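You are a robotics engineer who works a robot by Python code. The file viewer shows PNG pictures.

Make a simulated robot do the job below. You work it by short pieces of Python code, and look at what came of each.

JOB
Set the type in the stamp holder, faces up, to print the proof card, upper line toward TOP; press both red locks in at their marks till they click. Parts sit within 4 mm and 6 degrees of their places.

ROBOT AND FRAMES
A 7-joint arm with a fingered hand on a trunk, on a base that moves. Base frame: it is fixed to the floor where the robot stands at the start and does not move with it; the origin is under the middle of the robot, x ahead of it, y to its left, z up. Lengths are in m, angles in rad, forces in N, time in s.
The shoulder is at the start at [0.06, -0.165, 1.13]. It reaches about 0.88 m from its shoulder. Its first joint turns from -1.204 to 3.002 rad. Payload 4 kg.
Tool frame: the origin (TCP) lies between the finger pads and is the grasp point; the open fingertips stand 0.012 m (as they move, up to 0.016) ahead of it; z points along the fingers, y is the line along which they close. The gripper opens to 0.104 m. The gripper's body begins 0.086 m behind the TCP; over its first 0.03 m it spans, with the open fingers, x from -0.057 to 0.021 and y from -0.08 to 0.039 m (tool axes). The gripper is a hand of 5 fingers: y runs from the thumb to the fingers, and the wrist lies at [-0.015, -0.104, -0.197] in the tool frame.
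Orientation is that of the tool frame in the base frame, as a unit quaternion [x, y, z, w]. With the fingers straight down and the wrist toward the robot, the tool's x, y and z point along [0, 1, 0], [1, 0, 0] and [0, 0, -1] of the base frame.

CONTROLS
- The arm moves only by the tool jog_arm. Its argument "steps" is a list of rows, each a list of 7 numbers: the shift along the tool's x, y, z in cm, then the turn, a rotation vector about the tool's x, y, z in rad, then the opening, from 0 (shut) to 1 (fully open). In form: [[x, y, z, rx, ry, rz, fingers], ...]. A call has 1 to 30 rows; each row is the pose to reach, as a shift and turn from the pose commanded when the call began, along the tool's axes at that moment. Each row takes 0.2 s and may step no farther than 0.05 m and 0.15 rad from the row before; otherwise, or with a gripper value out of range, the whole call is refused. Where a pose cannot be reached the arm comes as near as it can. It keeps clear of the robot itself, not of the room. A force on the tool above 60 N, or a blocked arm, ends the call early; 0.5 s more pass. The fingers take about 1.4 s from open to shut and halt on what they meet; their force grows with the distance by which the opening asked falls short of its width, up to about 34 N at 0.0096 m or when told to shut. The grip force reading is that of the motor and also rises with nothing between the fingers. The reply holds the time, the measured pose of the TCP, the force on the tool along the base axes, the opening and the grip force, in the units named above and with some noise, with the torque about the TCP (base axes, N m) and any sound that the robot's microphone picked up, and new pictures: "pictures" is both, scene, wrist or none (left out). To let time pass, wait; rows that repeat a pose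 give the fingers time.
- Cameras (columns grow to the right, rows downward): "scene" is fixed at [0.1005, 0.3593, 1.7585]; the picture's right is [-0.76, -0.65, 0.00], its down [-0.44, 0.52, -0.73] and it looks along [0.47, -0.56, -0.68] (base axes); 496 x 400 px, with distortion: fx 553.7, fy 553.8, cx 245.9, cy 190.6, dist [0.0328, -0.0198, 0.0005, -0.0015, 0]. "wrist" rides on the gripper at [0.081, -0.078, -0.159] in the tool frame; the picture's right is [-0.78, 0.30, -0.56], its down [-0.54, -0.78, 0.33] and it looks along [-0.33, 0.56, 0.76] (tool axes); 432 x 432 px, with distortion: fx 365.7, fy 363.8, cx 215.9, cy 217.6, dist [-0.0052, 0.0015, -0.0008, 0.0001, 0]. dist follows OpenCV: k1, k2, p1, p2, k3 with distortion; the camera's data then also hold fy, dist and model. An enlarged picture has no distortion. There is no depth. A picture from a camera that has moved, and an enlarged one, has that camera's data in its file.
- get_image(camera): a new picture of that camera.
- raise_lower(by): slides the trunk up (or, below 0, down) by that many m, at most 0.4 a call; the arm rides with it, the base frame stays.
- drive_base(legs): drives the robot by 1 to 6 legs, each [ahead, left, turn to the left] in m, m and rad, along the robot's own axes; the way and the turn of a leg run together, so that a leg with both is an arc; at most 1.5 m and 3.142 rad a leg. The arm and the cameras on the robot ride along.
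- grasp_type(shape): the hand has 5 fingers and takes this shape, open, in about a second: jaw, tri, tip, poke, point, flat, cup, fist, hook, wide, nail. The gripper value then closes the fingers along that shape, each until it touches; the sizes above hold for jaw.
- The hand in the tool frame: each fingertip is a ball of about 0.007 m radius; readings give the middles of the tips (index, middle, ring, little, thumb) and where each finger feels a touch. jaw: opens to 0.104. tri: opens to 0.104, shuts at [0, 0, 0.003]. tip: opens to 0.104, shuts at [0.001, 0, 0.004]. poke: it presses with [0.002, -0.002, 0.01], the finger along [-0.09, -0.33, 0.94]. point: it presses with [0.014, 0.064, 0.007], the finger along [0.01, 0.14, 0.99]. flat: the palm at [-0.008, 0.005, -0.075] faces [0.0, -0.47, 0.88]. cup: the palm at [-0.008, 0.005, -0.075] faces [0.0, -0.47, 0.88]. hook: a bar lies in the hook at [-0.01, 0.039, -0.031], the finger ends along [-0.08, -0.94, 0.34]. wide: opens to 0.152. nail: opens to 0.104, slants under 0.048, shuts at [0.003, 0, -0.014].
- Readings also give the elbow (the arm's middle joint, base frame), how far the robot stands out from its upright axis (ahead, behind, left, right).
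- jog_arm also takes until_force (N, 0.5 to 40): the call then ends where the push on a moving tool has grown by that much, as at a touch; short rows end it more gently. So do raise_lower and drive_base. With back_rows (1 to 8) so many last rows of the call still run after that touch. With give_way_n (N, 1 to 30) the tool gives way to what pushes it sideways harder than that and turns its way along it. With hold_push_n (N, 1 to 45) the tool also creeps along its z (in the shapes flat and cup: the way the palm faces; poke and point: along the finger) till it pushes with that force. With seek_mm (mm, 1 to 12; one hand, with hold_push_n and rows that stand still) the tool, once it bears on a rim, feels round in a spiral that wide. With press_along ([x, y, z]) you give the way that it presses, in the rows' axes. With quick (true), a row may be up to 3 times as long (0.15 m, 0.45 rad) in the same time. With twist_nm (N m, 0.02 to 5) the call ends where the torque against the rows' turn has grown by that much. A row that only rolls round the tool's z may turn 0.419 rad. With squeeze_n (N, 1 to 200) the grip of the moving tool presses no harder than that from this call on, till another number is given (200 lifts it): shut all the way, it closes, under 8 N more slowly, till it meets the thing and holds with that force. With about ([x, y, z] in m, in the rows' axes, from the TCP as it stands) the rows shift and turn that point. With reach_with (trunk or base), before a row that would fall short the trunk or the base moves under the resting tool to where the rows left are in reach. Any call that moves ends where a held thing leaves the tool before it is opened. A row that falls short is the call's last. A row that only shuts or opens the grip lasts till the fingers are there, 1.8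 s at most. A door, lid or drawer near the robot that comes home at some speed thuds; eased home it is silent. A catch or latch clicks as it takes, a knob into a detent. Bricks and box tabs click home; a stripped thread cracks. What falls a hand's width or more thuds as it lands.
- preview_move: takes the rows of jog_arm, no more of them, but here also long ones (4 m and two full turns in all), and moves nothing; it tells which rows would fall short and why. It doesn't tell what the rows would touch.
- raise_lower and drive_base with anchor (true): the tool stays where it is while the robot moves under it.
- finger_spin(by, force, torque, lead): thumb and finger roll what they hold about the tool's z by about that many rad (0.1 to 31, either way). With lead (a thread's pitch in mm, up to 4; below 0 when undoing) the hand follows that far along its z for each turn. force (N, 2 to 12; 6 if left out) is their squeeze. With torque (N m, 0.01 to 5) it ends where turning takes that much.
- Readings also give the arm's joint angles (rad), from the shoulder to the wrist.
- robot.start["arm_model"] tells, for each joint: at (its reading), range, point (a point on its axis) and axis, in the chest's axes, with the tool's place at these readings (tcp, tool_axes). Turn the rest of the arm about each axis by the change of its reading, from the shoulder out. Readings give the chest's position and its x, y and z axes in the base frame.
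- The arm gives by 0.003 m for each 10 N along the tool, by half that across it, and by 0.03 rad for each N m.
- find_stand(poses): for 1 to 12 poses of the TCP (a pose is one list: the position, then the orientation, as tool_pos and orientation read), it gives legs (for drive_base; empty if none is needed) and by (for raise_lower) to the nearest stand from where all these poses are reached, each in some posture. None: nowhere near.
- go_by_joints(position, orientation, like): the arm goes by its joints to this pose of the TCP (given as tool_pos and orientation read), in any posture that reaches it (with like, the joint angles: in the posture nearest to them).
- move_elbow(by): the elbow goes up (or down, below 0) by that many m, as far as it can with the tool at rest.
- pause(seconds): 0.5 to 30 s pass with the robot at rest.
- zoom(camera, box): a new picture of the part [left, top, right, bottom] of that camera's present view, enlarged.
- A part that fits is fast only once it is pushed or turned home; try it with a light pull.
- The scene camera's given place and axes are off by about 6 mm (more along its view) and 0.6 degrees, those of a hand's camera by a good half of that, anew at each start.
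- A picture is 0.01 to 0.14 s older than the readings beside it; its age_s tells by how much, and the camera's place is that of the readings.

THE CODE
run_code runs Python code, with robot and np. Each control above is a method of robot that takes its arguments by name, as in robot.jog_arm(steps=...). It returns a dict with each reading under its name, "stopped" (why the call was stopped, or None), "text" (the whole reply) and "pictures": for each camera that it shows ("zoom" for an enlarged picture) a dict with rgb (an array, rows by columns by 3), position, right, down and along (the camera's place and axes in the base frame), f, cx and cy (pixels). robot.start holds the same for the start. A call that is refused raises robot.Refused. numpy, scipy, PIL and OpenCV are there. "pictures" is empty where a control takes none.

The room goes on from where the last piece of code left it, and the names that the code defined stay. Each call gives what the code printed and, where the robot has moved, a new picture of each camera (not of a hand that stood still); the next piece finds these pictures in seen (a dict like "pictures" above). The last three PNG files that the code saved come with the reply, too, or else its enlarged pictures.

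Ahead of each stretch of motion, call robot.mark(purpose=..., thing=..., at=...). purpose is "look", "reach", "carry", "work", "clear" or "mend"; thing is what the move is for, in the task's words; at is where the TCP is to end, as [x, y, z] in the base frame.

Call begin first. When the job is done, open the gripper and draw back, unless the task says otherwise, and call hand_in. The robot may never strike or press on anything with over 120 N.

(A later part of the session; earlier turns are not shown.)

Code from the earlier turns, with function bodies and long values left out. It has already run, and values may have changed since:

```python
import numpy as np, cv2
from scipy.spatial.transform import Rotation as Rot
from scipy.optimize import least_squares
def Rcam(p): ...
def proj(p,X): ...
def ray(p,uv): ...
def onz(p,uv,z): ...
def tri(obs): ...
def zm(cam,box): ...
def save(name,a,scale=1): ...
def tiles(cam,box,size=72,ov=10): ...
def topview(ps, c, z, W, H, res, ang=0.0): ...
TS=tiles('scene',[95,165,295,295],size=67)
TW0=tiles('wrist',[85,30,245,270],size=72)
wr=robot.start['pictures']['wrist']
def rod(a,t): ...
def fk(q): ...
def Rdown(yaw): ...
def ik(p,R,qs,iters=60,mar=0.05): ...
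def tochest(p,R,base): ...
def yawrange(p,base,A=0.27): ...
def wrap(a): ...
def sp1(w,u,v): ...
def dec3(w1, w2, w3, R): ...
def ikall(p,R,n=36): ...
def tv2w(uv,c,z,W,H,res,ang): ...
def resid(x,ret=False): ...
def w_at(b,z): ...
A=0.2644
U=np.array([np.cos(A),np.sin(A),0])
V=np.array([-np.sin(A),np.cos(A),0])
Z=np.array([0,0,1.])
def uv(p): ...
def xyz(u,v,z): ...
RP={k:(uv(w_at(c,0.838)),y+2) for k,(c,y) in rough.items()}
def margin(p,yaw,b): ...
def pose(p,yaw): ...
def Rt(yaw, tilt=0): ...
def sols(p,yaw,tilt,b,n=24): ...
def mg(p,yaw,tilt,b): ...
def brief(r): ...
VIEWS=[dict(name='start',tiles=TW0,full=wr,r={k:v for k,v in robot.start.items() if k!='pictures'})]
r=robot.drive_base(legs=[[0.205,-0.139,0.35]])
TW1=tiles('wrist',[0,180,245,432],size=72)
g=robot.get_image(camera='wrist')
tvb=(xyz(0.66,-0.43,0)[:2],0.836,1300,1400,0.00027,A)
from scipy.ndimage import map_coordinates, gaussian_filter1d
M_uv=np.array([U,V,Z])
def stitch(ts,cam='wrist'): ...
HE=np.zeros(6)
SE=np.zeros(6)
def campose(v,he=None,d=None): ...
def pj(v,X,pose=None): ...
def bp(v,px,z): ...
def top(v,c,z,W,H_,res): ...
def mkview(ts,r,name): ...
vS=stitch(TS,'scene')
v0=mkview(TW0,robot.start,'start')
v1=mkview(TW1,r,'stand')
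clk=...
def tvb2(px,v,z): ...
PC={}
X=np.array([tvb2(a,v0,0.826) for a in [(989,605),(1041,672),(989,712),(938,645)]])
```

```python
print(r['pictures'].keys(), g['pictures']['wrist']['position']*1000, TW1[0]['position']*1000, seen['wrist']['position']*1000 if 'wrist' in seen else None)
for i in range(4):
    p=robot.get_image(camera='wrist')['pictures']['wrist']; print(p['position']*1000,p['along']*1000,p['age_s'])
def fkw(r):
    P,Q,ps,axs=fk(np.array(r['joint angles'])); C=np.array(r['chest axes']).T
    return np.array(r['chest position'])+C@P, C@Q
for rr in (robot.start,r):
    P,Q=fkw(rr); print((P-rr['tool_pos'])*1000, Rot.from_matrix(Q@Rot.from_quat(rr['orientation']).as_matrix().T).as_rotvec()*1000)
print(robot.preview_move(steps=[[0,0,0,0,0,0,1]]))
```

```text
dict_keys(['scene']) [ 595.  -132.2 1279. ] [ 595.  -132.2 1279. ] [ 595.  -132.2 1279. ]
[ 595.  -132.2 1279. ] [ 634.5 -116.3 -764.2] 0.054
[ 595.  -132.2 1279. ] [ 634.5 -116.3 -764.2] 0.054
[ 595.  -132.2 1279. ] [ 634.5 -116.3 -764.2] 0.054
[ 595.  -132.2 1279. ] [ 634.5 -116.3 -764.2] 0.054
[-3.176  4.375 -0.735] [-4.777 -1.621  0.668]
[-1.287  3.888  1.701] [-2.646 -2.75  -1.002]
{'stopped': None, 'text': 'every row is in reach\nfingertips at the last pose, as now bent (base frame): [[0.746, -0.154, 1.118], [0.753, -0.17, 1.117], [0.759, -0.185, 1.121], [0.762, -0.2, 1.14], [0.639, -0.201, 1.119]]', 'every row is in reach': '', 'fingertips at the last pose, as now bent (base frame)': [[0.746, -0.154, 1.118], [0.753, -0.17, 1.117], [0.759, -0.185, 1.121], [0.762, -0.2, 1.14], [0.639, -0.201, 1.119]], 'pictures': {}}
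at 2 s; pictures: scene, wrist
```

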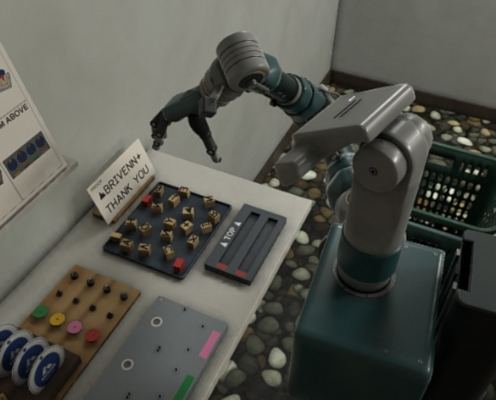

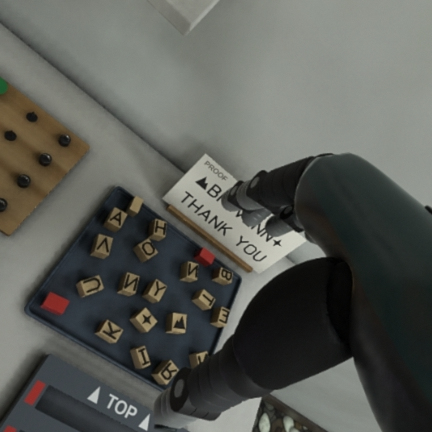

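```python
RCT=np.mean([v['R']@M_uv@Rot.from_quat(v['r']['orientation']).as_matrix() for v in (v0,v1)],0); u_,s_,v_=np.linalg.svd(RCT); RCT=u_@v_
PCT=np.array([0.0812,-0.0780,-0.1587])
def toolpose(p):
    u_,s_,v_=np.linalg.svd(Rcam(p)); Rn=(u_@v_)@M_uv.T; Rt_=Rn.T@RCT
    return M_uv@np.array(p['position'])-Rt_@PCT,Rt_
for v in (v0,v1):
    v['Rt']=v['R'].T@RCT; v['tcp']=v['p']-v['Rt']@PCT
G=dict(zt=0.826,zf=0.801,Lp=0.0235,zl=0.826,Ll=0.0235,hu=0.5545,hv=-0.4550,hy=0.0,hz=0.815,SL=0.174,SW=0.0245,SP=0.0465)
def boxc(c,R,w,L,h):
    # c = centre of top face; R columns: right, up(glyph), normal.  corners 0-3 top, 4-7 bottom
    s=np.array([[-1,-1,0],[-1,1,0],[1,1,0],[1,-1,0]],float)
    t=s*np.array([w/2,L/2,0]); b=t+np.array([0,0,-h])
    return c+np.vstack([t,b])@R.T
def Rp(yaw): 
    up=np.array([np.cos(yaw),np.sin(yaw),0]); return np.stack([np.cross(up,Z),up,Z],1)
def pcorn(k,pc,G):
    lock=k[0]=='L'; zt=G['zl'] if lock else G['zt']
    return boxc(np.array([pc[0],pc[1],zt]),Rp(pc[2]),pc[3],G['Ll'] if lock else G['Lp'],zt-G['zf'])
def hcorn(i,G):
    R=Rp(G['hy']); c=np.array([G['hu'],G['hv'],G['hz']])+R[:,1]*G['SP']*(0.5-i)
    return boxc(c,R,G['SL'],G['SW'],0.01)
FACES=[(0,1,2,3),(0,1,5,4),(1,2,6,5),(2,3,7,6),(3,0,4,7),(4,5,6,7)]
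EDGES=[(0,1),(1,2),(2,3),(3,0),(0,4),(1,5),(2,6),(3,7),(4,5),(5,6),(6,7),(7,4)]
def visedges(C,p):
    m=C.mean(0); fv=[]
    for f in FACES:
        fc=C[list(f)].mean(0); n=fc-m; n/=np.linalg.norm(n); d=p-fc; fv.append(n@d/np.linalg.norm(d))
    out=[]
    for e in EDGES:
        a=[fv[i] for i,f in enumerate(FACES) if e[0] in f and e[1] in f]
        if max(a)>0.12 and (min(a)<0 or min(a)>0.12): out.append((e,min(a)>0))
    return out
def hits(X,p,C):
    # does segment X->p pass the box C (grown 0.6 mm)?
    m=C.mean(0); ax=np.array([C[3]-C[0],C[1]-C[0],C[0]-C[4]]); hl=np.linalg.norm(ax,axis=1); ax=ax/hl[:,None]; hl=hl/2+np.array([0.0008,0.0008,0.002])
    o=(X-m)@ax.T; d=(p-X)@ax.T; t1=(-hl-o)/d; t2=(hl-o)/d
    return np.maximum(np.minimum(t1,t2).max(1),0)<np.maximum(t1,t2).min(1)
def measure(v,a,b,ts,K,mode='any',thr=2.0):
    X=a+ts[:,None]*(b-a); q=pj(v,X); e=pj(v,np.array([a,b])); t=e[1]-e[0]; ln=np.linalg.norm(t); t/=ln; n=np.array([-t[1],t[0]])
    out=[]
    if ln<12: return out
    s=np.arange(-K-8,K+8.01,0.5); al=np.linspace(-4,4,5)
    for i in range(len(ts)):
        P=q[i]+s[:,None,None]*n+al[None,:,None]*t
        x0,y0=np.floor(P.reshape(-1,2).min(0)).astype(int)-1; x1,y1=np.ceil(P.reshape(-1,2).max(0)).astype(int)+2
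        if x0<0 or y0<0 or x1>=v['img'].shape[1] or y1>=v['img'].shape[0] or not v['ok'][y0:y1,x0:x1].all(): continue
        pr=cv2.remap(v['img'][y0:y1,x0:x1].astype(np.float32),(P[...,0]-x0).astype(np.float32),(P[...,1]-y0).astype(np.float32),cv2.INTER_LINEAR).mean(1)
        gr=np.linalg.norm(gaussian_filter1d(pr,2.0,axis=0,order=1),axis=1)*2
        w=gr*np.exp(-0.5*(s/(K*0.9))**2); w[np.abs(s)>K]=0; j=int(w.argmax())
        while 0<j<len(s)-1 and gr[j+1]>gr[j]: j+=1
        while 0<j<len(s)-1 and gr[j-1]>gr[j]: j-=1
        if abs(s[j])>=K or gr[j]<thr: continue
        ds=0.5*0.5*(gr[j-1]-gr[j+1])/(gr[j-1]-2*gr[j]+gr[j+1]-1e-9)
        c1=pr[max(j-8,0)]; c2=pr[min(j+8,len(s)-1)]
        wood=lambda c:(c[0]-c[2]>0.22*c[0]) and c[0]>35
        if mode in('one','both'):
            if not(wood(c1) or wood(c2)): continue
            if mode=='both' and not(wood(c1) and wood(c2)): continue
            if mode=='one':
                o=c2 if c1[0]-c1[2]>c2[0]-c2[2] else c1
                if o.max()<45 and abs(o[2]-o[0])<4: continue   # black glyph or finger
        out.append((ts[i],q[i]+n*(s[j]+ds),n))
    return out
ONTRAY=set(PC)
def collect(v,K):
    obs=[]; p,_=campose(v); names=v.get('tray',ONTRAY); Cs={k:pcorn(k,PC[k],G) for k in names}
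    for k,C in Cs.items():
        for (i,j),inner in visedges(C,p):
            ts=np.linspace(0.15,0.85,6); X=C[i]+ts[:,None]*(C[j]-C[i]); ok=np.ones(len(ts),bool)
            for k2,C2 in Cs.items():
                if k2!=k and np.linalg.norm(C2[0]-C[0])<0.09: ok&=~hits(X,p,C2)
            for t,m,n in measure(v,C[i],C[j],ts[ok],K,'both' if inner else 'one'): obs.append((k,i,j,t,m,n))
    for s in v.get('slots',(0,1)):
        C=hcorn(s,G)
        for i,j in EDGES[:4]:
            ts=np.linspace(0.03,0.97,30) if (i,j) in((1,2),(3,0)) else np.linspace(0.15,0.85,8)
            for t,m,n in measure(v,C[i],C[j],ts,K,'any',1.2): obs.append((s,i,j,t,m,n))
    v['obs']=obs; return obs
def packobs(v,keys):
    o=v['obs']; idx={k:i for i,k in enumerate(keys)}
    return (np.array([idx[a[0]] for a in o]),np.array([a[1] for a in o]),np.array([a[2] for a in o]),np.array([a[3] for a in o]),np.array([a[4] for a in o]),np.array([a[5] for a in o]))
def bundle(views,fs=0.7,sd=(0.0002,0.0003),verbose=True):
    global HE,SE
    ks=list(PC); gk=list(G); keys=ks+[0,1]; PO=[packobs(v,keys) for v in views]
    x0=np.r_[HE,SE,[G[k] for k in gk],np.concatenate([PC[k] for k in ks]),np.concatenate([v['d'] for v in views])]
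    n0=12+len(gk); n1=n0+4*len(ks)
    def f(x):
        g=dict(zip(gk,x[12:n0])); Cs=np.array([pcorn(k,x[n0+4*i:n0+4*i+4],g) for i,k in enumerate(ks)]+[hcorn(0,g),hcorn(1,g)])
        out=[]
        for iv,(v,(ki,i,j,t,m,n)) in enumerate(zip(views,PO)):
            X=Cs[ki,i]+t[:,None]*(Cs[ki,j]-Cs[ki,i]); d=x[n1+6*iv:n1+6*iv+6]
            e=((pj(v,X,campose(v,x[:6] if v['cam']=='wrist' else x[6:12],d))-m)*n).sum(1)/fs
            out.append(np.sign(e)*np.sqrt(np.log1p(e*e))*0.7)
        out+=[x[0:3]/0.003,x[3:6]/0.005,x[6:9]/0.007,x[9:12]/0.009,(x[n1:].reshape(-1,6)/np.repeat(sd,3)).ravel(),(x[12:n1]-x0[12:n1])/0.05]
        return np.concatenate(out)
    s=least_squares(f,x0,x_scale=0.001,max_nfev=25); x=s.x
    HE=x[:6].copy(); SE=x[6:12].copy(); G.update(zip(gk,x[12:n0]))
    for i,k in enumerate(ks): PC[k]=x[n0+4*i:n0+4*i+4].copy()
    for iv,v in enumerate(views): v['d']=x[n1+6*iv:n1+6*iv+6].copy()
    if verbose:
        sg=np.sqrt(np.diag(np.linalg.inv(s.jac.T@s.jac)))
        print('HE',HE*1000,'+-',sg[:6]*1000); print({k:(round(G[k]*1000,2),round(sg[12+i]*1000,2)) for i,k in enumerate(gk)}.__repr__().replace('np.float64',''))
        o=0
        for v,po in zip(views,PO):
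            e=s.fun[o:o+len(po[0])]/0.7; o+=len(po[0]); e=np.sqrt(np.expm1(e*e))*fs; print(v['name'],len(e),'med px',round(np.median(e),2),'d',v['d']*1000)
def overlay(v,box=None,scale=1,extra=()):
    im=v['img'].copy(); p,_=campose(v)
    for C in [pcorn(k,PC[k],G) for k in v.get('tray',ONTRAY)]+list(extra):
        q=pj(v,C)
        for (i,j),_ in visedges(C,p): cv2.line(im,tuple((q[i]*16).astype(int)),tuple((q[j]*16).astype(int)),(0,255,0),1,cv2.LINE_AA,4)
    for s in (0,1):
        q=pj(v,hcorn(s,G))
        for i,j in EDGES[:4]: cv2.line(im,tuple((q[i]*16).astype(int)),tuple((q[j]*16).astype(int)),(0,255,255),1,cv2.LINE_AA,4)
    if box: im=im[box[1]:box[3],box[0]:box[2]]
    return im if scale==1 else cv2.resize(im,None,fx=scale,fy=scale,interpolation=cv2.INTER_AREA)
X=np.array([tvb2(a,v0,0.8145) for a in [(403,1073),(1023,1070),(1023,1158),(403,1161),(404,1237),(1023,1234),(1023,1323),(404,1325)]]); print(X*1000)
G.update(hu=X[:,0].mean(),hv=X[:,1].mean(),hz=0.8145,SL=X[0,1]-X[1,1],SW=X[0,0]-X[3,0],SP=X[0,0]-X[4,0],hy=0.004)
for K in (10,6,4):
    for v in (v0,v1): collect(v,K)
    bundle([v0,v1],verbose=K==4)
save('a.png',overlay(v0,(480,150,1500,1650)))
```

```text
[[ 572.666 -369.292  814.5  ]
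 [ 573.515 -544.82   814.5  ]
 [ 548.601 -544.82   814.5  ]
 [ 547.752 -369.292  814.5  ]
 [ 526.236 -369.575  814.5  ]
 [ 527.085 -544.82   814.5  ]
 [ 501.888 -544.82   814.5  ]
 [ 501.322 -369.575  814.5  ]]
HE [ 0.268 -0.269  0.182 -3.148  1.565 -2.14 ] +- [2.817 2.527 2.72  1.815 1.273 2.365]
{'zt': ((824.81), (3.49)), 'zf': ((804.07), (3.53)), 'Lp': ((24.07), (0.1)), 'zl': ((824.3), (3.49)), 'Ll': ((23.99), (0.12)), 'hu': ((535.36), (2.7)), 'hv': ((-457.66), (3.55)), 'hy': ((5.97), (3.1)), 'hz': ((815.96), (3.5)), 'SL': ((174.91), (0.73)), 'SW': ((25.37), (0.11)), 'SP': ((46.25), (0.2))}
start 866 med px 0.16 d [-0.001 -0.002  0.042  0.089 -0.108  0.507]
stand 759 med px 0.16 d [ 0.001  0.002 -0.042 -0.134  0.079 -0.509]
at 2 s; pictures: a.png
```

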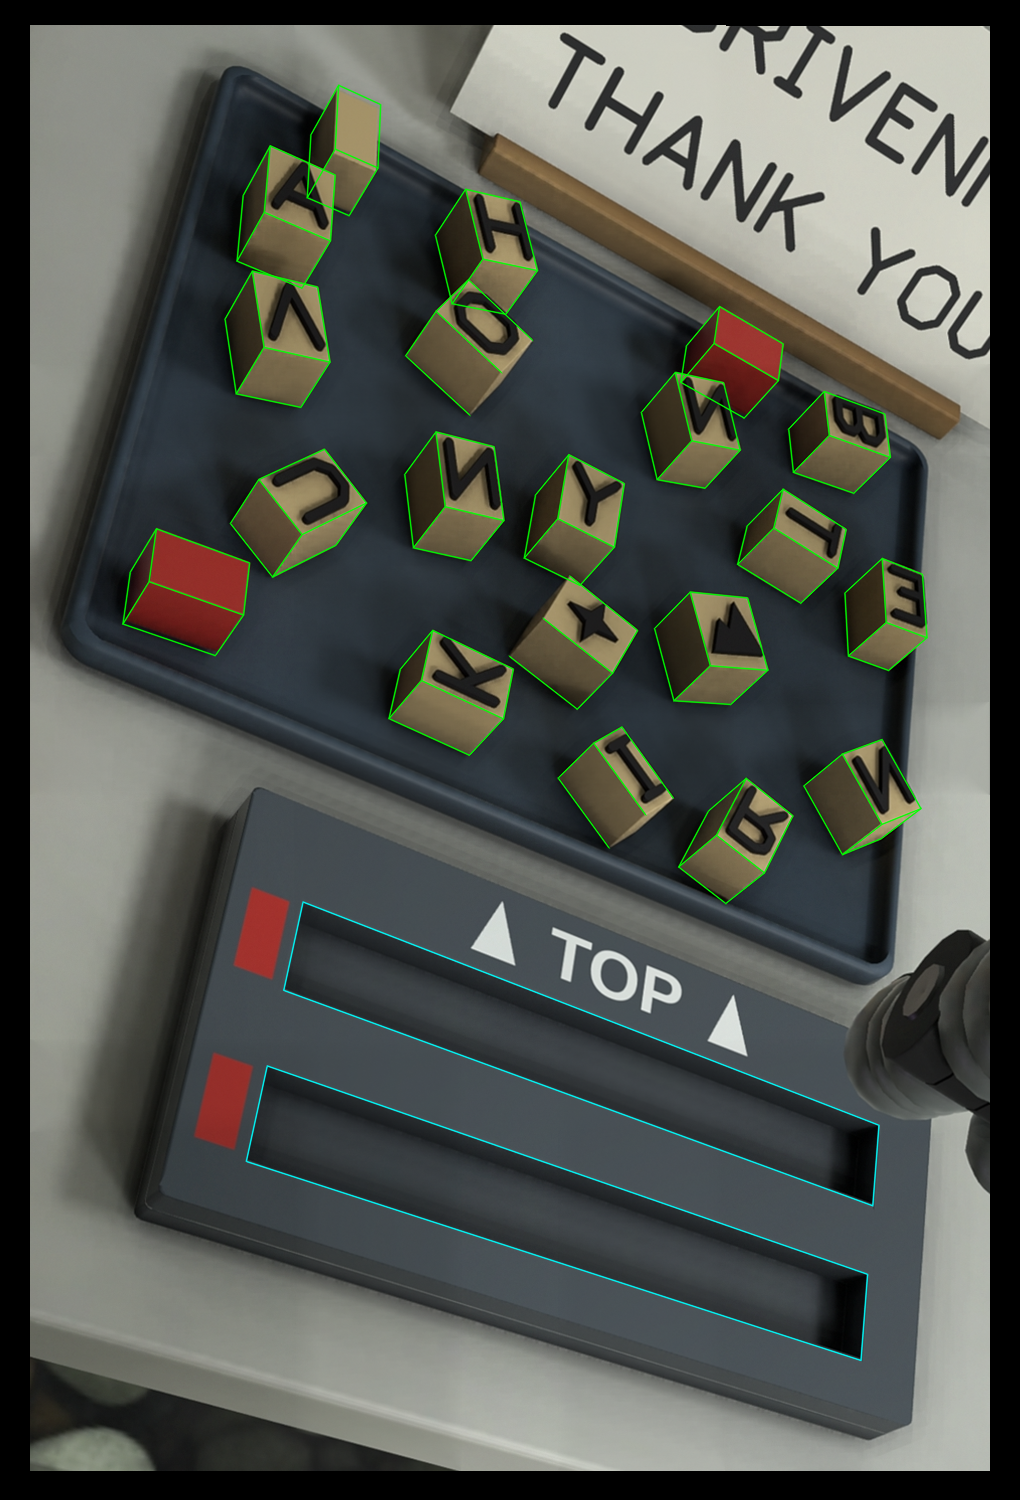

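```python
print({k:round(float(PC[k][3]*1000),1) for k in PC})
print(sum(PC[k][3] for k in ['mt','B','R','I','V','E','N2','N3','st','L1']),sum(PC[k][3] for k in ['T','H','A','N1','K','sp','Y','O','U','L2']))
robot.mark(purpose='reach',thing='mountain type',at=[float(a) for a in xyz(0.705,-0.47,0.82)])
r=robot.grasp_type(shape='tip'); print(r['fingertips'],r['finger_gap'])
r=robot.raise_lower(by=0.15); brief(r); print(r['chest position'],r['trunk travel left (down, up)'])
TW2=tiles('wrist',[20,200,250,432],size=72); v2=mkview(TW2,r,'raised'); v2['tcp'],v2['Rt']=toolpose(TW2[0])
def chestT(r): return np.array(r['chest position']),np.array(r['chest axes']).T
def solve(p,R,r,n=36):
    c,C=chestT(r); Qs=ikall(C.T@(xyz(*p)-c),C.T@R,n); return Qs
def worldfk(q,r):
    c,C=chestT(r); P,Q,ps,axs=fk(q); return uv(c+C@P),M_uv@C@Q,np.array([uv(c+C@a) for a in ps])
Qs=solve((0.68,-0.47,0.95),Rt(24),r); Qs=Qs[Qs[:,5]<0]
for q in Qs: print(q,worldfk(q,r)[2][3])
```

```text
{'sp': 12.9, 'H': 18.2, 'L1': 16.0, 'B': 17.0, 'A': 19.0, 'O': 18.9, 'N3': 17.8, 'T': 16.7, 'E': 15.8, 'V': 18.6, 'N1': 17.8, 'Y': 18.4, 'mt': 20.7, 'st': 19.0, 'U': 17.5, 'L2': 16.0, 'K': 16.8, 'I': 12.0, 'R': 17.4, 'N2': 18.1}
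0.1724292905400774 0.17222616608689423
[[0.0007, 0.0575, 0.0027], [-0.0082, -0.0027, -0.0425], [-0.0249, -0.0073, -0.051], [-0.037, -0.0087, -0.0574], [-0.0011, -0.0592, 0.002]] 0.1036
t 5.5 stop None uvz [ 624.6 -357.9 1268.9] yaw 5.37 zaxis [   -4.     2. -1000.] F [1.2 0.1 0.4] gap 0.1041 gf 0.0 q [1.285, 1.11, -0.468, 2.238, -1.737, 1.967, -2.262]
[0.227, -0.1063, 1.2768] [-0.775, 0.135]
[ 1.887 -0.018  2.302  1.931 -1.071 -1.213 -2.411] [ 0.591 -0.295  1.37 ]
[ 1.986  0.08   2.404  1.931 -1.134 -1.082 -2.484] [ 0.582 -0.328  1.399]
[ 2.075  0.188  2.497  1.931 -1.191 -0.946 -2.553] [ 0.568 -0.364  1.423]
[-0.782  2.462 -0.337  1.931 -1.347 -0.382 -2.832] [ 0.48  -0.517  1.448]
[-0.725  2.329 -0.27   1.931 -1.336 -0.238 -2.942] [ 0.454 -0.551  1.436]
[-0.629  2.057 -0.138  1.931  0.959 -0.067  0.854] [ 0.4   -0.608  1.391]
[-0.594  1.918 -0.065  1.931  1.32  -0.205  0.395] [ 0.374 -0.628  1.36 ]
[-0.586  1.779  0.033  1.931  1.349 -0.348  0.269] [ 0.351 -0.643  1.325]
[-0.755  1.641  0.306  1.931  1.331 -0.492  0.186] [ 0.33  -0.651  1.285]
[-0.076  1.493 -0.269  1.931  1.297 -0.634  0.116] [ 0.312 -0.653  1.244]
[-0.216  1.355 -0.025  1.931  1.253 -0.775  0.05 ] [ 0.299 -0.647  1.201]
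[-0.205  1.216  0.069  1.931  1.204 -0.914 -0.017] [ 0.29  -0.635  1.158]
[-0.17   1.077  0.142  1.931  1.148 -1.05  -0.085] [ 0.285 -0.617  1.117]
[-0.124  0.94   0.208  1.931  1.086 -1.183 -0.156] [ 0.285 -0.593  1.079]
[-0.072  0.805  0.274  1.931  1.017 -1.311 -0.234] [ 0.29  -0.565  1.044]
[-0.015  0.672  0.341  1.931  0.94  -1.433 -0.317] [ 0.299 -0.532  1.014]
[ 0.047  0.542  0.41   1.931  0.854 -1.548 -0.41 ] [ 0.313 -0.496  0.991]
[ 0.115  0.416  0.484  1.931  0.757 -1.654 -0.512] [ 0.33  -0.458  0.974]
[ 0.189  0.296  0.563  1.931  0.648 -1.75  -0.625] [ 0.351 -0.419  0.963]
[ 0.271  0.181  0.649  1.931  0.527 -1.832 -0.751] [ 0.375 -0.38   0.961]
[ 0.361  0.074  0.743  1.931  0.394 -1.897 -0.888] [ 0.4   -0.343  0.966]
[ 0.46  -0.024  0.846  1.931  0.249 -1.944 -1.037] [ 0.427 -0.309  0.978]
[ 0.57  -0.11   0.958  1.931  0.096 -1.969 -1.194] [ 0.454 -0.278  0.997]
[ 0.69  -0.183  1.081  1.931 -0.06  -1.972 -1.354] [ 0.481 -0.252  1.022]
[ 0.82  -0.24   1.214  1.931 -0.214 -1.952 -1.512] [ 0.507 -0.232  1.053]
[ 0.958 -0.28   1.354  1.931 -0.361 -1.91  -1.663] [ 0.53  -0.217  1.089]
[ 1.102 -0.3    1.501  1.931 -0.497 -1.849 -1.803] [ 0.551 -0.209  1.128]
[ 1.248 -0.299  1.649  1.931 -0.621 -1.77  -1.932] [ 0.568 -0.207  1.17 ]
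[ 1.391 -0.278  1.795  1.931 -0.733 -1.678 -2.048] [ 0.582 -0.213  1.213]
[ 1.529 -0.238  1.936  1.931 -0.832 -1.574 -2.153] [ 0.591 -0.225  1.256]
[ 1.659 -0.179  2.068  1.931 -0.921 -1.461 -2.247] [ 0.596 -0.243  1.297]
[ 1.778 -0.105  2.19   1.931 -1.    -1.34  -2.333] [ 0.596 -0.267  1.335]
at 6 s; pictures: scene, wrist, 075_zoom.png, 076_zoom.png, 077_zoom.png
```

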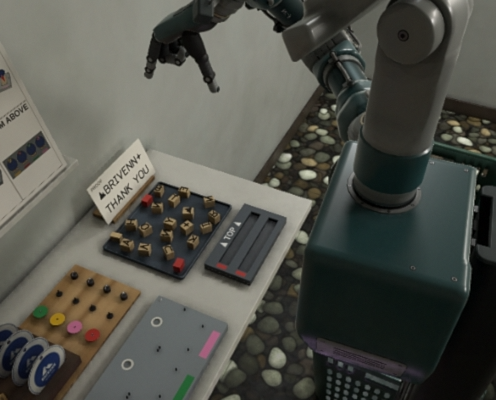

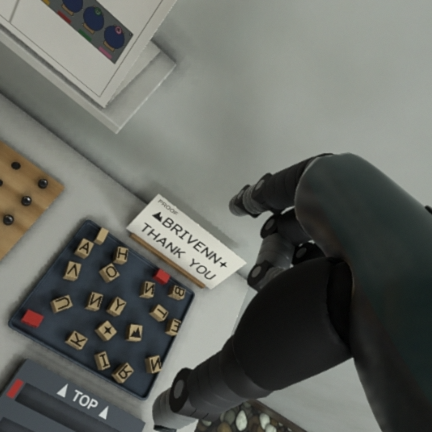

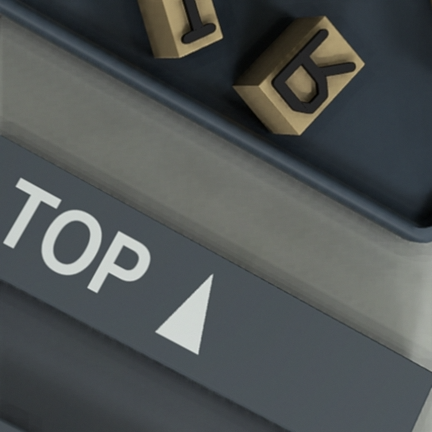

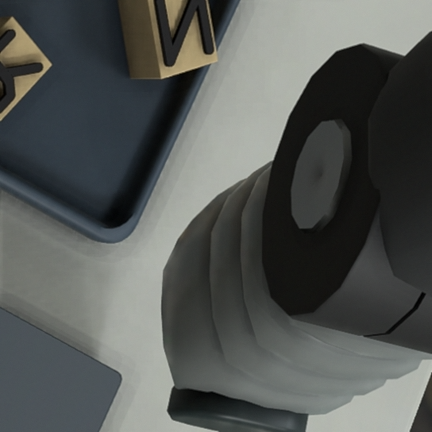

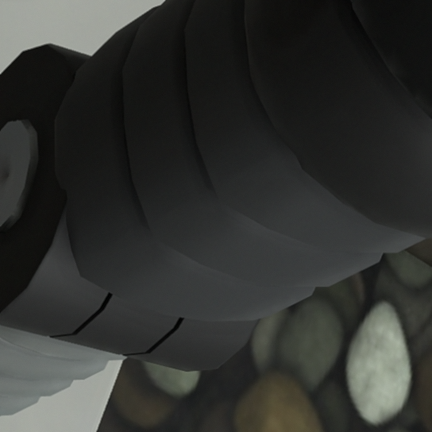

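```python
qa=np.array(r['joint angles']); qb=np.array([-0.17,1.077,0.142,1.931,1.148,-1.05,-0.085])
for s in np.linspace(0,1,11):
    P,Q,ps=worldfk(qa+s*(qb-qa),r); print(round(s,1),P,'z',Q[:,2],'elbow',ps[3],'wrist',ps[5])
for v in (v2,): collect(v,12)
bundle([v0,v1,v2],verbose=False)
for K in (6,4):
    for v in (v0,v1,v2): collect(v,K)
    bundle([v0,v1,v2],verbose=K==4)
# wall and ledge
for nm,a,b in [('ledge corner',(177,60),(75,162)),('card top R',(246,264),(138,139)),('card top L',(156,194),(86,190))]:
    X,e=tri([(seen['wrist'],a),(seen['scene'],b)]); print(nm,uv(X),e)
save('a.png',zm('wrist',[130,160,330,432])['rgb'],1.5)
```

```text
0.0 [ 0.622 -0.354  1.27 ] z [-0.    -0.002 -1.   ] elbow [ 0.449 -0.602  1.249] wrist [ 0.52  -0.378  1.467]
0.1 [ 0.6   -0.271  1.262] z [-0.215  0.418 -0.883] elbow [ 0.444 -0.602  1.227] wrist [ 0.543 -0.389  1.444]
0.2 [ 0.572 -0.212  1.297] z [-0.44   0.745 -0.502] elbow [ 0.435 -0.603  1.206] wrist [ 0.565 -0.4    1.417]
0.3 [ 0.569 -0.191  1.363] z [-0.497  0.865  0.066] elbow [ 0.424 -0.604  1.186] wrist [ 0.583 -0.413  1.388]
0.4 [ 0.607 -0.214  1.426] z [-0.282  0.741  0.61 ] elbow [ 0.409 -0.605  1.168] wrist [ 0.597 -0.426  1.356]
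0.5 [ 0.681 -0.273  1.45 ] z [0.158 0.426 0.891] elbow [ 0.393 -0.607  1.152] wrist [ 0.607 -0.441  1.322]
0.6 [ 0.765 -0.348  1.411] z [0.635 0.051 0.771] elbow [ 0.374 -0.609  1.139] wrist [ 0.613 -0.456  1.287]
0.7 [ 0.824 -0.417  1.31 ] z [ 0.924 -0.24   0.297] elbow [ 0.353 -0.611  1.129] wrist [ 0.615 -0.472  1.251]
0.8 [ 0.83  -0.464  1.174] z [ 0.883 -0.343 -0.321] elbow [ 0.331 -0.613  1.121] wrist [ 0.611 -0.489  1.215]
0.9 [ 0.777 -0.48   1.042] z [ 0.524 -0.241 -0.817] elbow [ 0.308 -0.615  1.117] wrist [ 0.603 -0.507  1.18 ]
1.0 [ 0.68 -0.47  0.95] z [ 0. -0. -1.] elbow [ 0.285 -0.617  1.117] wrist [ 0.591 -0.526  1.147]
HE [-2.036 -2.118 -0.567 -3.263  0.988 -1.523] +- [2.152 2.073 2.64  1.79  1.19  2.333]
{'zt': ((827.42), (3.12)), 'zf': ((806.84), (3.13)), 'Lp': ((23.92), (0.05)), 'zl': ((826.56), (3.12)), 'Ll': ((23.87), (0.08)), 'hu': ((534.78), (2.69)), 'hv': ((-453.19), (1.8)), 'hy': ((5.12), (3.07)), 'hz': ((818.65), (3.12)), 'SL': ((173.73), (0.35)), 'SW': ((25.23), (0.06)), 'SP': ((45.95), (0.1))}
start 871 med px 0.16 d [ 0.035 -0.01   0.002  0.057 -0.041  0.317]
stand 746 med px 0.15 d [-0.355 -0.087 -0.063 -0.015  0.313 -0.92 ]
raised 768 med px 0.15 d [ 0.321  0.096  0.061 -0.068 -0.285  0.597]
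ledge corner [ 0.824 -0.252  1.147] [np.float64(0.04462880893591792), np.float64(0.044628808935917925)]
card top R [ 0.913 -0.579  0.89 ] [np.float64(0.0047655292723679105), np.float64(0.004765529272368053)]
card top L [ 0.904 -0.357  0.902] [np.float64(0.004755299487692557), np.float64(0.004755299487692501)]
at 6 s; pictures: a.png
```

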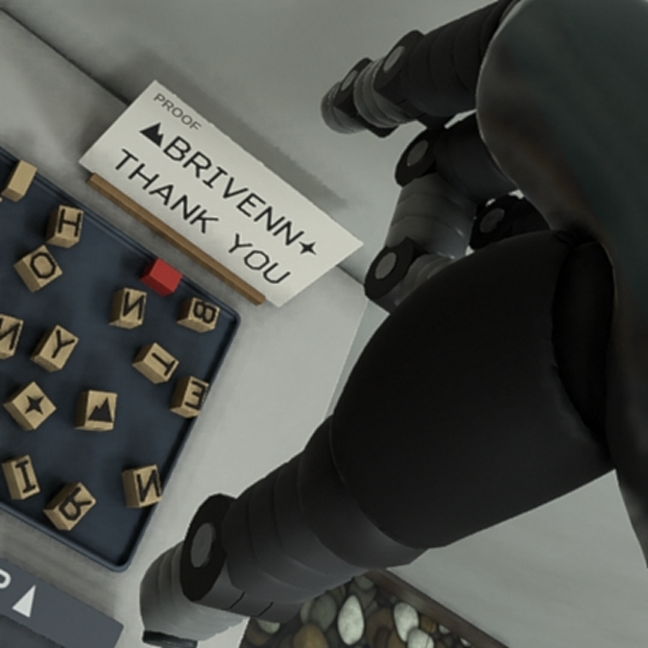

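```python
Qs=solve((0.65,-0.47,0.96),Rt(24),r); Qs=Qs[(Qs[:,5]<0)&(Qs[:,2]<1)]; qb=Qs[np.abs(Qs[:,1]-1.0).argmin()]; print(qb)
robot.mark(purpose='reach',thing='mountain type',at=[float(a) for a in xyz(0.705,-0.47,0.82)])
try:
    r=robot.go_by_joints(position=[float(a) for a in xyz(0.65,-0.47,0.96)],orientation=[float(a) for a in Rot.from_matrix(Rt(24)).as_quat()],like=[float(a) for a in qb])
    brief(r); print(r['elbow'],r['chest position'])
except robot.Refused as e: print('refused',e)
```

```text
[-0.343  1.063  0.314  2.032  1.156 -1.072 -0.075]
t 11.4 stop None uvz [ 650.2 -469.6  960.9] yaw 24.28 zaxis [   -3.    -0. -1000.] F [-0.6 -0.   0.2] gap 0.1041 gf 0.0 q [-0.342, 1.058, 0.307, 2.039, 1.145, -1.073, -0.073]
[0.4082, -0.5271, 1.1236] [0.2263, -0.1078, 1.2797]
at 11 s; pictures: scene, wrist
```

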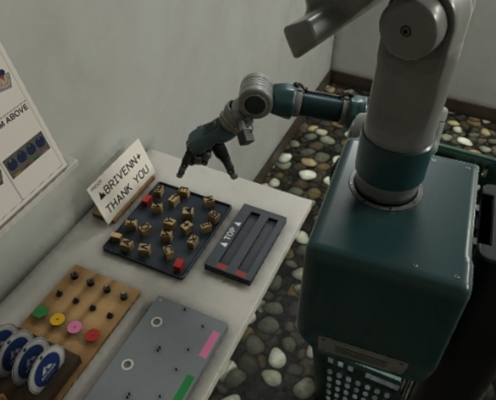

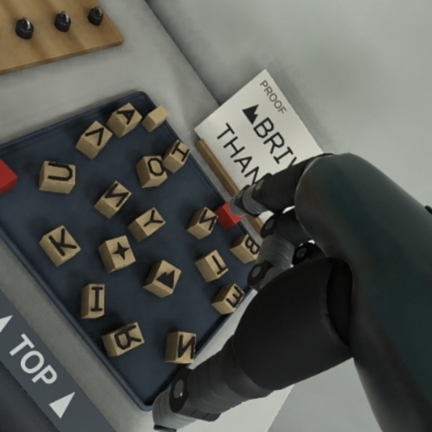

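```python
def view(name,box,r,size=72):
    ts=tiles('wrist',box,size=size); v=mkview(ts,r,name); v['tcp'],v['Rt']=toolpose(ts[0]); v['tray']=set(ONTRAY); return v
v3=view('hover',[0,80,270,432],r); v3['slots']=()
for v in (v0,v1,v2): v['tray']=set(PC)
collect(v3,16); VS=[v0,v1,v2,v3]; bundle(VS,verbose=False,sd=(0.001,0.001))
for K in (6,4):
    for v in VS: collect(v,K)
    bundle(VS,verbose=K==4,sd=(0.0003,0.0006))
ORDER=['mt','B','R','I','V','E','N2','N3','st','L1','T','H','A','N1','K','sp','Y','O','U','L2']
def dist2box(P,k):
    R=Rp(PC[k][2])[:2,:2]; q=np.abs((P-PC[k][:2])@R)-np.array([PC[k][3]/2,0.012]); return np.linalg.norm(np.maximum(q,0))
for i,k in enumerate(ORDER):
    up=np.array([np.cos(PC[k][2]),np.sin(PC[k][2])]); o=[]
    for sg in (1,-1):
        for off in (0.022,0.030):
            P=PC[k][:2]+sg*up*off
            d=[(round((dist2box(P,j)-0.007)*1000,1),j) for j in ORDER[i+1:]] or [(99,'')]
            o.append((float(min(d)[0]),min(d)[1]))
    print(k,(PC[k][:2]*1000).round(1),round(np.degrees(PC[k][2]),1),o)
save('a.png',overlay(v3,(0,450,1650,2592),0.55))
```

```text
HE [-0.264 -1.225  0.416 -4.469  1.313 -1.763] +- [1.844 1.281 2.39  1.163 0.938 1.464]
{'zt': ((826.41), (3.02)), 'zf': ((805.72), (3.03)), 'Lp': ((23.95), (0.03)), 'zl': ((825.85), (3.02)), 'Ll': ((23.88), (0.06)), 'hu': ((534.7), (1.17)), 'hv': ((-456.18), (0.93)), 'hy': ((4.29), (1.95)), 'hz': ((817.63), (3.03)), 'SL': ((174.13), (0.25)), 'SW': ((25.27), (0.05)), 'SP': ((46.04), (0.08))}
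start 869 med px 0.16 d [ 0.103  0.01   0.094  0.35  -0.562 -0.018]
stand 744 med px 0.14 d [-0.399 -0.166 -0.162 -0.166  0.657 -1.611]
raised 771 med px 0.15 d [ 0.223  0.09   0.149 -0.177 -0.389  0.327]
hover 624 med px 0.16 d [ 0.076  0.066 -0.08  -0.286  0.098  1.278]
mt [ 704.3 -471.3] 23.8 [(24.0, 'Y'), (20.8, 'Y'), (20.1, 'R'), (12.7, 'R')]
B [ 808.1 -507.4] 102.3 [(2.8, 'L1'), (-0.4, 'L1'), (43.6, 'E'), (44.7, 'E')]
R [ 643.1 -487.4] 162.5 [(19.7, 'I'), (22.7, 'I'), (19.0, 'N2'), (12.6, 'N2')]
I [ 642.8 -447.7] 50.8 [(8.4, 'st'), (5.4, 'st'), (43.4, 'st'), (51.1, 'st')]
V [ 734.5 -328.9] -160.5 [(11.7, 'U'), (3.9, 'U'), (2.7, 'A'), (-5.1, 'A')]
E [ 749.8 -531. ] 8.7 [(14.8, 'T'), (17.6, 'T'), (27.7, 'T'), (21.7, 'N2')]
N2 [ 677.9 -528.4] 41.7 [(46.9, 'T'), (40.3, 'T'), (86.9, 'T'), (94.5, 'T')]
N3 [ 780.2 -454.5] 21.4 [(3.4, 'L1'), (2.9, 'L1'), (13.1, 'T'), (9.5, 'T')]
st [ 683.5 -428.2] 73.1 [(9.5, 'N1'), (4.3, 'N1'), (33.3, 'Y'), (39.2, 'Y')]
L1 [ 816.2 -465.4] 89.9 [(46.5, 'H'), (39.1, 'H'), (43.1, 'T'), (43.8, 'T')]
T [ 756.9 -494.4] -95.4 [(79.9, 'Y'), (87.5, 'Y'), (39.7, 'Y'), (33.2, 'Y')]
H [ 804.7 -380.4] 23.0 [(26.3, 'sp'), (24.4, 'sp'), (3.1, 'O'), (-2.5, 'O')]
A [ 777.4 -322.9] 7.7 [(2.0, 'sp'), (1.8, 'sp'), (34.4, 'O'), (35.4, 'O')]
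N1 [ 712.4 -385.8] 16.7 [(14.8, 'O'), (8.6, 'O'), (23.2, 'Y'), (19.2, 'K')]
K [ 649.1 -396.2] -90.7 [(57.4, 'Y'), (57.5, 'Y'), (27.2, 'U'), (20.8, 'U')]
sp [ 812.8 -333.4] 8.7 [(63.1, 'O'), (70.1, 'O'), (31.5, 'O'), (27.4, 'O')]
Y [ 725.2 -422.2] 0.4 [(26.0, 'O'), (22.9, 'O'), (53.3, 'O'), (56.2, 'U')]
O [ 766.5 -381.3] 67.6 [(71.7, 'U'), (73.7, 'U'), (74.9, 'U'), (76.8, 'U')]
U [ 682.8 -345.6] 143.4 [(5.5, 'L2'), (-0.3, 'L2'), (46.5, 'L2'), (54.4, 'L2')]
L2 [ 643.5 -323.5] 96.3 [(99.0, ''), (99.0, ''), (99.0, ''), (99.0, '')]
at 11 s; pictures: a.png
```

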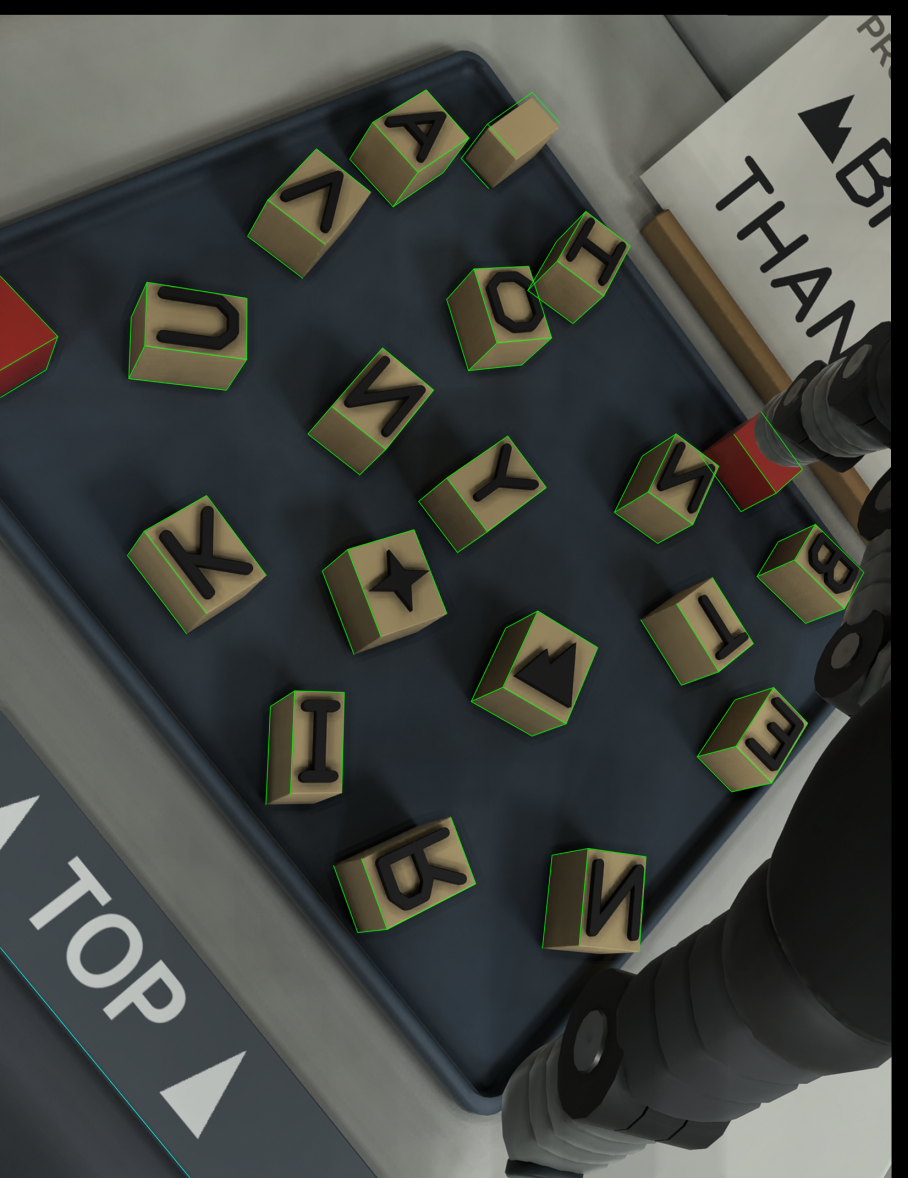

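```python
from scipy.spatial.transform import Slerp
def Ru(yaw,tilt=0): return M_uv@Rt(yaw,tilt)
def now():
    p=robot.get_image(camera='wrist')['pictures']['wrist']; return toolpose(p)
def yawof(R): return np.degrees(np.arctan2(R[1,1],R[0,1]))
def show():
    P,R=now(); print('  now',(P*1000).round(2),'yaw',round(yawof(R),2),'z',(R[:2,2]*1000).round(1)); return P,R
OPEN=[1.0]
def rows_from(poses,P0,R0_):
    rows=[]
    for P,R,g in poses:
        rows.append([float(a) for a in np.r_[R0_.T@(P-P0)*100,Rot.from_matrix(R0_.T@R).as_rotvec(),g]])
    return rows
def sm(s): return s*s*(3-2*s)
def line(P0,R0_,P1,R1,g0,g1,step=0.03,rstep=0.12,nmin=1):
    ang=Rot.from_matrix(R0_.T@R1).as_rotvec(); n=max(nmin,int(np.ceil(max(np.linalg.norm(P1-P0)/step,np.linalg.norm(ang)/rstep))))
    return [(P0+(P1-P0)*s,R0_@Rot.from_rotvec(ang*s).as_matrix(),g0+(g1-g0)*s) for s in np.arange(1,n+1)/n]
LAST=[r]
def run(poses,P0,R0_,check=True,**kw):
    rows=rows_from(poses,P0,R0_)
    if check:
        t=robot.preview_move(steps=rows)['text']
        if not t.startswith('every row'): print('PREVIEW:',t); return None
    r=robot.jog_arm(steps=rows,**kw); OPEN[0]=rows[-1][6]; LAST[0]=r
    print('t',r['time'],'stop',r['stopped'],'F',uv(np.array(r['wrist_force'])).round(1),'gap',r['finger_gap'],'gf',r['gripper_force'],'tips',r['fingertips'][0],r['fingertips'][4],'q',r['joint angles'])
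    ex={k:v for k,v in r.items() if k not in robot.start and k!='pictures'}
    if ex: print('  ',ex)
    return r
def mark(purpose,thing,P): robot.mark(purpose=purpose,thing=thing,at=[float(a) for a in xyz(*P)])
P0,Rr=show()
k='mt'; P1=np.array([*PC[k][:2],0.853]); R1=Ru(np.degrees(PC[k][2]))
mark('reach','mountain type',[*PC[k][:2],0.828])
ps=[]
for s in np.linspace(0,1,8)[1:]:
    a=sm(s); b=sm(min(1,s*1.25)); P=P0+(P1-P0)*np.array([b,b,a]); ps.append((P,Rr@Rot.from_rotvec(Rot.from_matrix(Rr.T@R1).as_rotvec()*b).as_matrix(),1+(0.30-1)*min(1,s*1.4)))
r=run(ps,P0,Rr); show()
save('a.png',zm('wrist',[130,170,310,350])['rgb'],2)
```

```text
now [ 649.22 -470.6   959.83] yaw 24.15 z [-1.5  0.1]
t 13.2 stop None F [1.1 0.4 0. ] gap 0.028 gf 0.0 tips [0.001, 0.0182, 0.0028] [-0.0005, -0.019, 0.0018] q [-0.04, 0.922, -0.077, 1.7, 1.04, -0.916, -0.218]
   {"joints allow a turn about the tool's z of": [4.189, -2.793]}
  now [ 705.29 -471.61  853.37] yaw 23.77 z [-5.  -2.2]
at 13 s; pictures: scene, wrist, a.png
```

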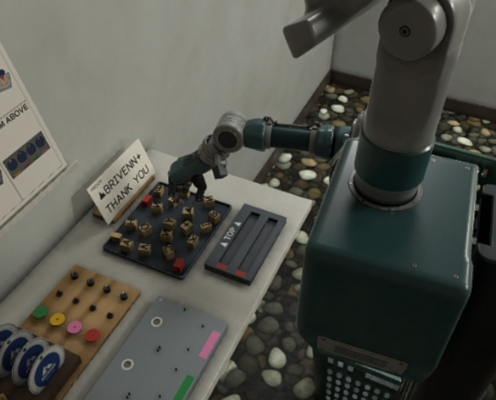

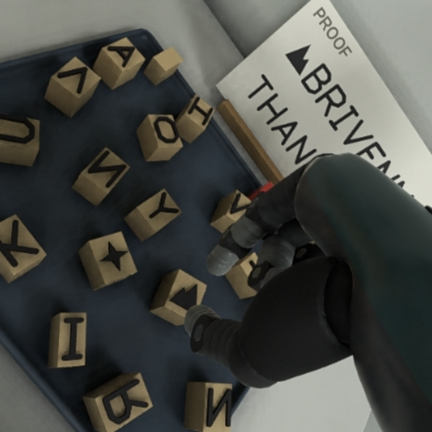

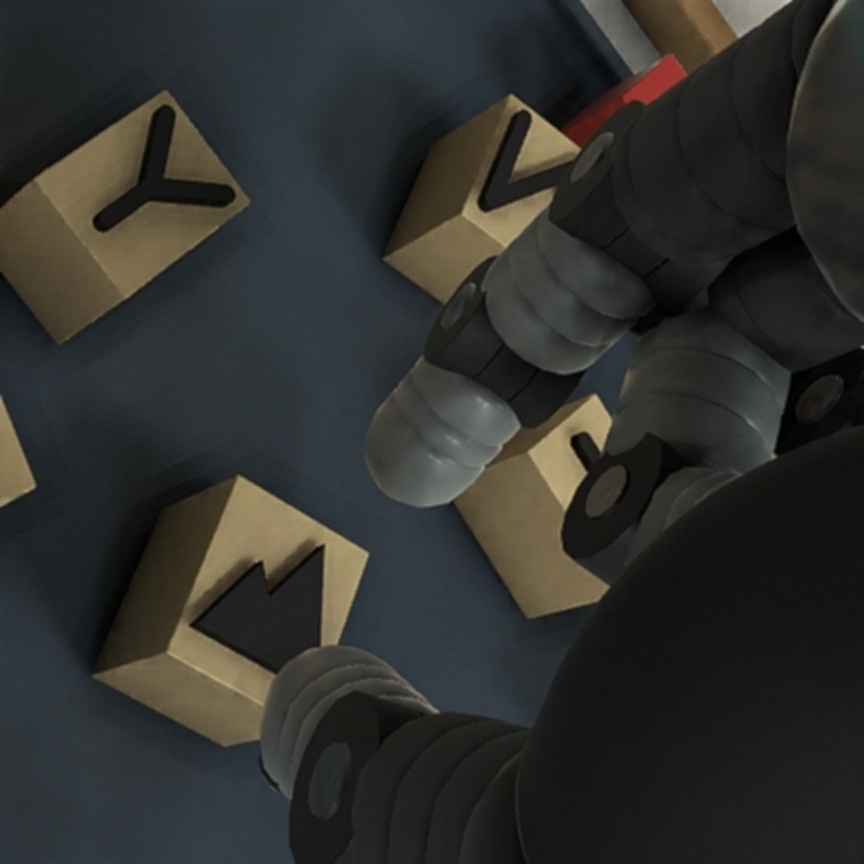

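```python
v4=view('mt_above',[0,20,290,432],r); v4['slots']=()
collect(v4,16); VS=[v0,v1,v2,v3,v4]; bundle(VS,verbose=False,sd=(0.001,0.001))
for K in (6,4):
    for v in VS: collect(v,K)
    bundle(VS,verbose=K==4,sd=(0.0003,0.0007))
def tooltrue(v):
    d=v['d']; return v['tcp']+d[:3],Rot.from_rotvec(d[3:]).as_matrix()@v['Rt']
def drawtips(v,im,rad=0.0066):
    P,R=tooltrue(v); p,_=campose(v)
    for i in (0,4):
        X=P+R@np.array(v['r']['fingertips'][i]); d=X-p; d/=np.linalg.norm(d); a=np.cross(d,Z); a/=np.linalg.norm(a); b=np.cross(d,a)
        q=pj(v,np.array([X+rad*(np.cos(t)*a+np.sin(t)*b) for t in np.linspace(0,2*np.pi,40)]))
        cv2.polylines(im,[(q*16).astype(np.int32)],True,(255,255,0),1,cv2.LINE_AA,4)
    return im
im=drawtips(v4,overlay(v4)); save('a.png',im[1250:2250,850:1650])
print(PC['mt'])
```

```text
HE [-0.362 -1.816  0.739 -3.954  1.408 -1.843] +- [1.827 1.216 2.385 1.108 0.876 1.445]
{'zt': ((826.22), (3.0)), 'zf': ((805.52), (3.0)), 'Lp': ((23.96), (0.03)), 'zl': ((825.67), (3.0)), 'Ll': ((23.89), (0.06)), 'hu': ((535.63), (1.11)), 'hv': ((-456.04), (0.81)), 'hy': ((4.68), (1.92)), 'hz': ((817.39), (3.0)), 'SL': ((174.22), (0.2)), 'SW': ((25.29), (0.05)), 'SP': ((46.06), (0.07))}
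start 866 med px 0.16 d [ 0.055  0.056  0.063  0.36  -0.395  0.054]
stand 753 med px 0.15 d [-0.259 -0.217 -0.155 -0.533  0.76  -1.562]
raised 766 med px 0.16 d [ 0.218  0.044  0.207 -0.458 -0.502  0.376]
hover 615 med px 0.16 d [ 0.467 -0.281 -0.056 -0.716  0.253  1.329]
mt_above 436 med px 0.2 d [-0.479  0.394 -0.058  1.116 -0.073 -0.228]
[ 0.705 -0.471  0.416  0.02 ]
at 13 s; pictures: a.png
```

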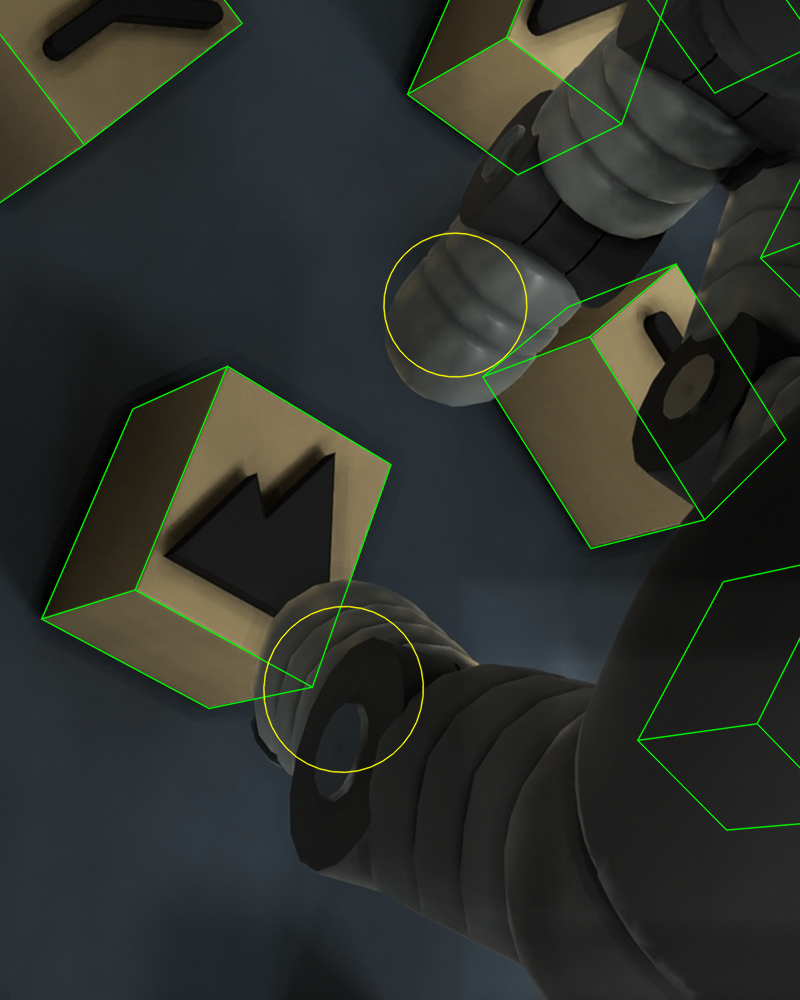

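```python
a=drawtips(v3,v3['img'].copy()); b=drawtips(v4,v4['img'].copy())
im=np.hstack([cv2.resize(a[1000:1400,1280:1680],None,fx=1.5,fy=1.5),cv2.resize(a[2192:2592,830:1230],None,fx=1.5,fy=1.5)])
im2=np.hstack([cv2.resize(b[1330:1730,1150:1550],None,fx=1.5,fy=1.5),cv2.resize(b[1750:2150,1020:1420],None,fx=1.5,fy=1.5)])
g=lambda x:(255*(x/255.)**0.7).astype(np.uint8)
save('a.png',g(np.vstack([im,im2])))
s=zm('scene',[160,160,240,224]); save('b.png',g(s['rgb']),2)
print(robot.preview_move(steps=[[0,0,0,0,0,0,0.3]])['text'])
```

```text
every row is in reach
fingertips at the last pose, as now bent (base frame): [[0.817, -0.258, 0.85], [0.806, -0.28, 0.9], [0.814, -0.294, 0.909], [0.82, -0.303, 0.915], [0.788, -0.283, 0.851]]
at 13 s; pictures: scene, wrist, a.png, b.png
```

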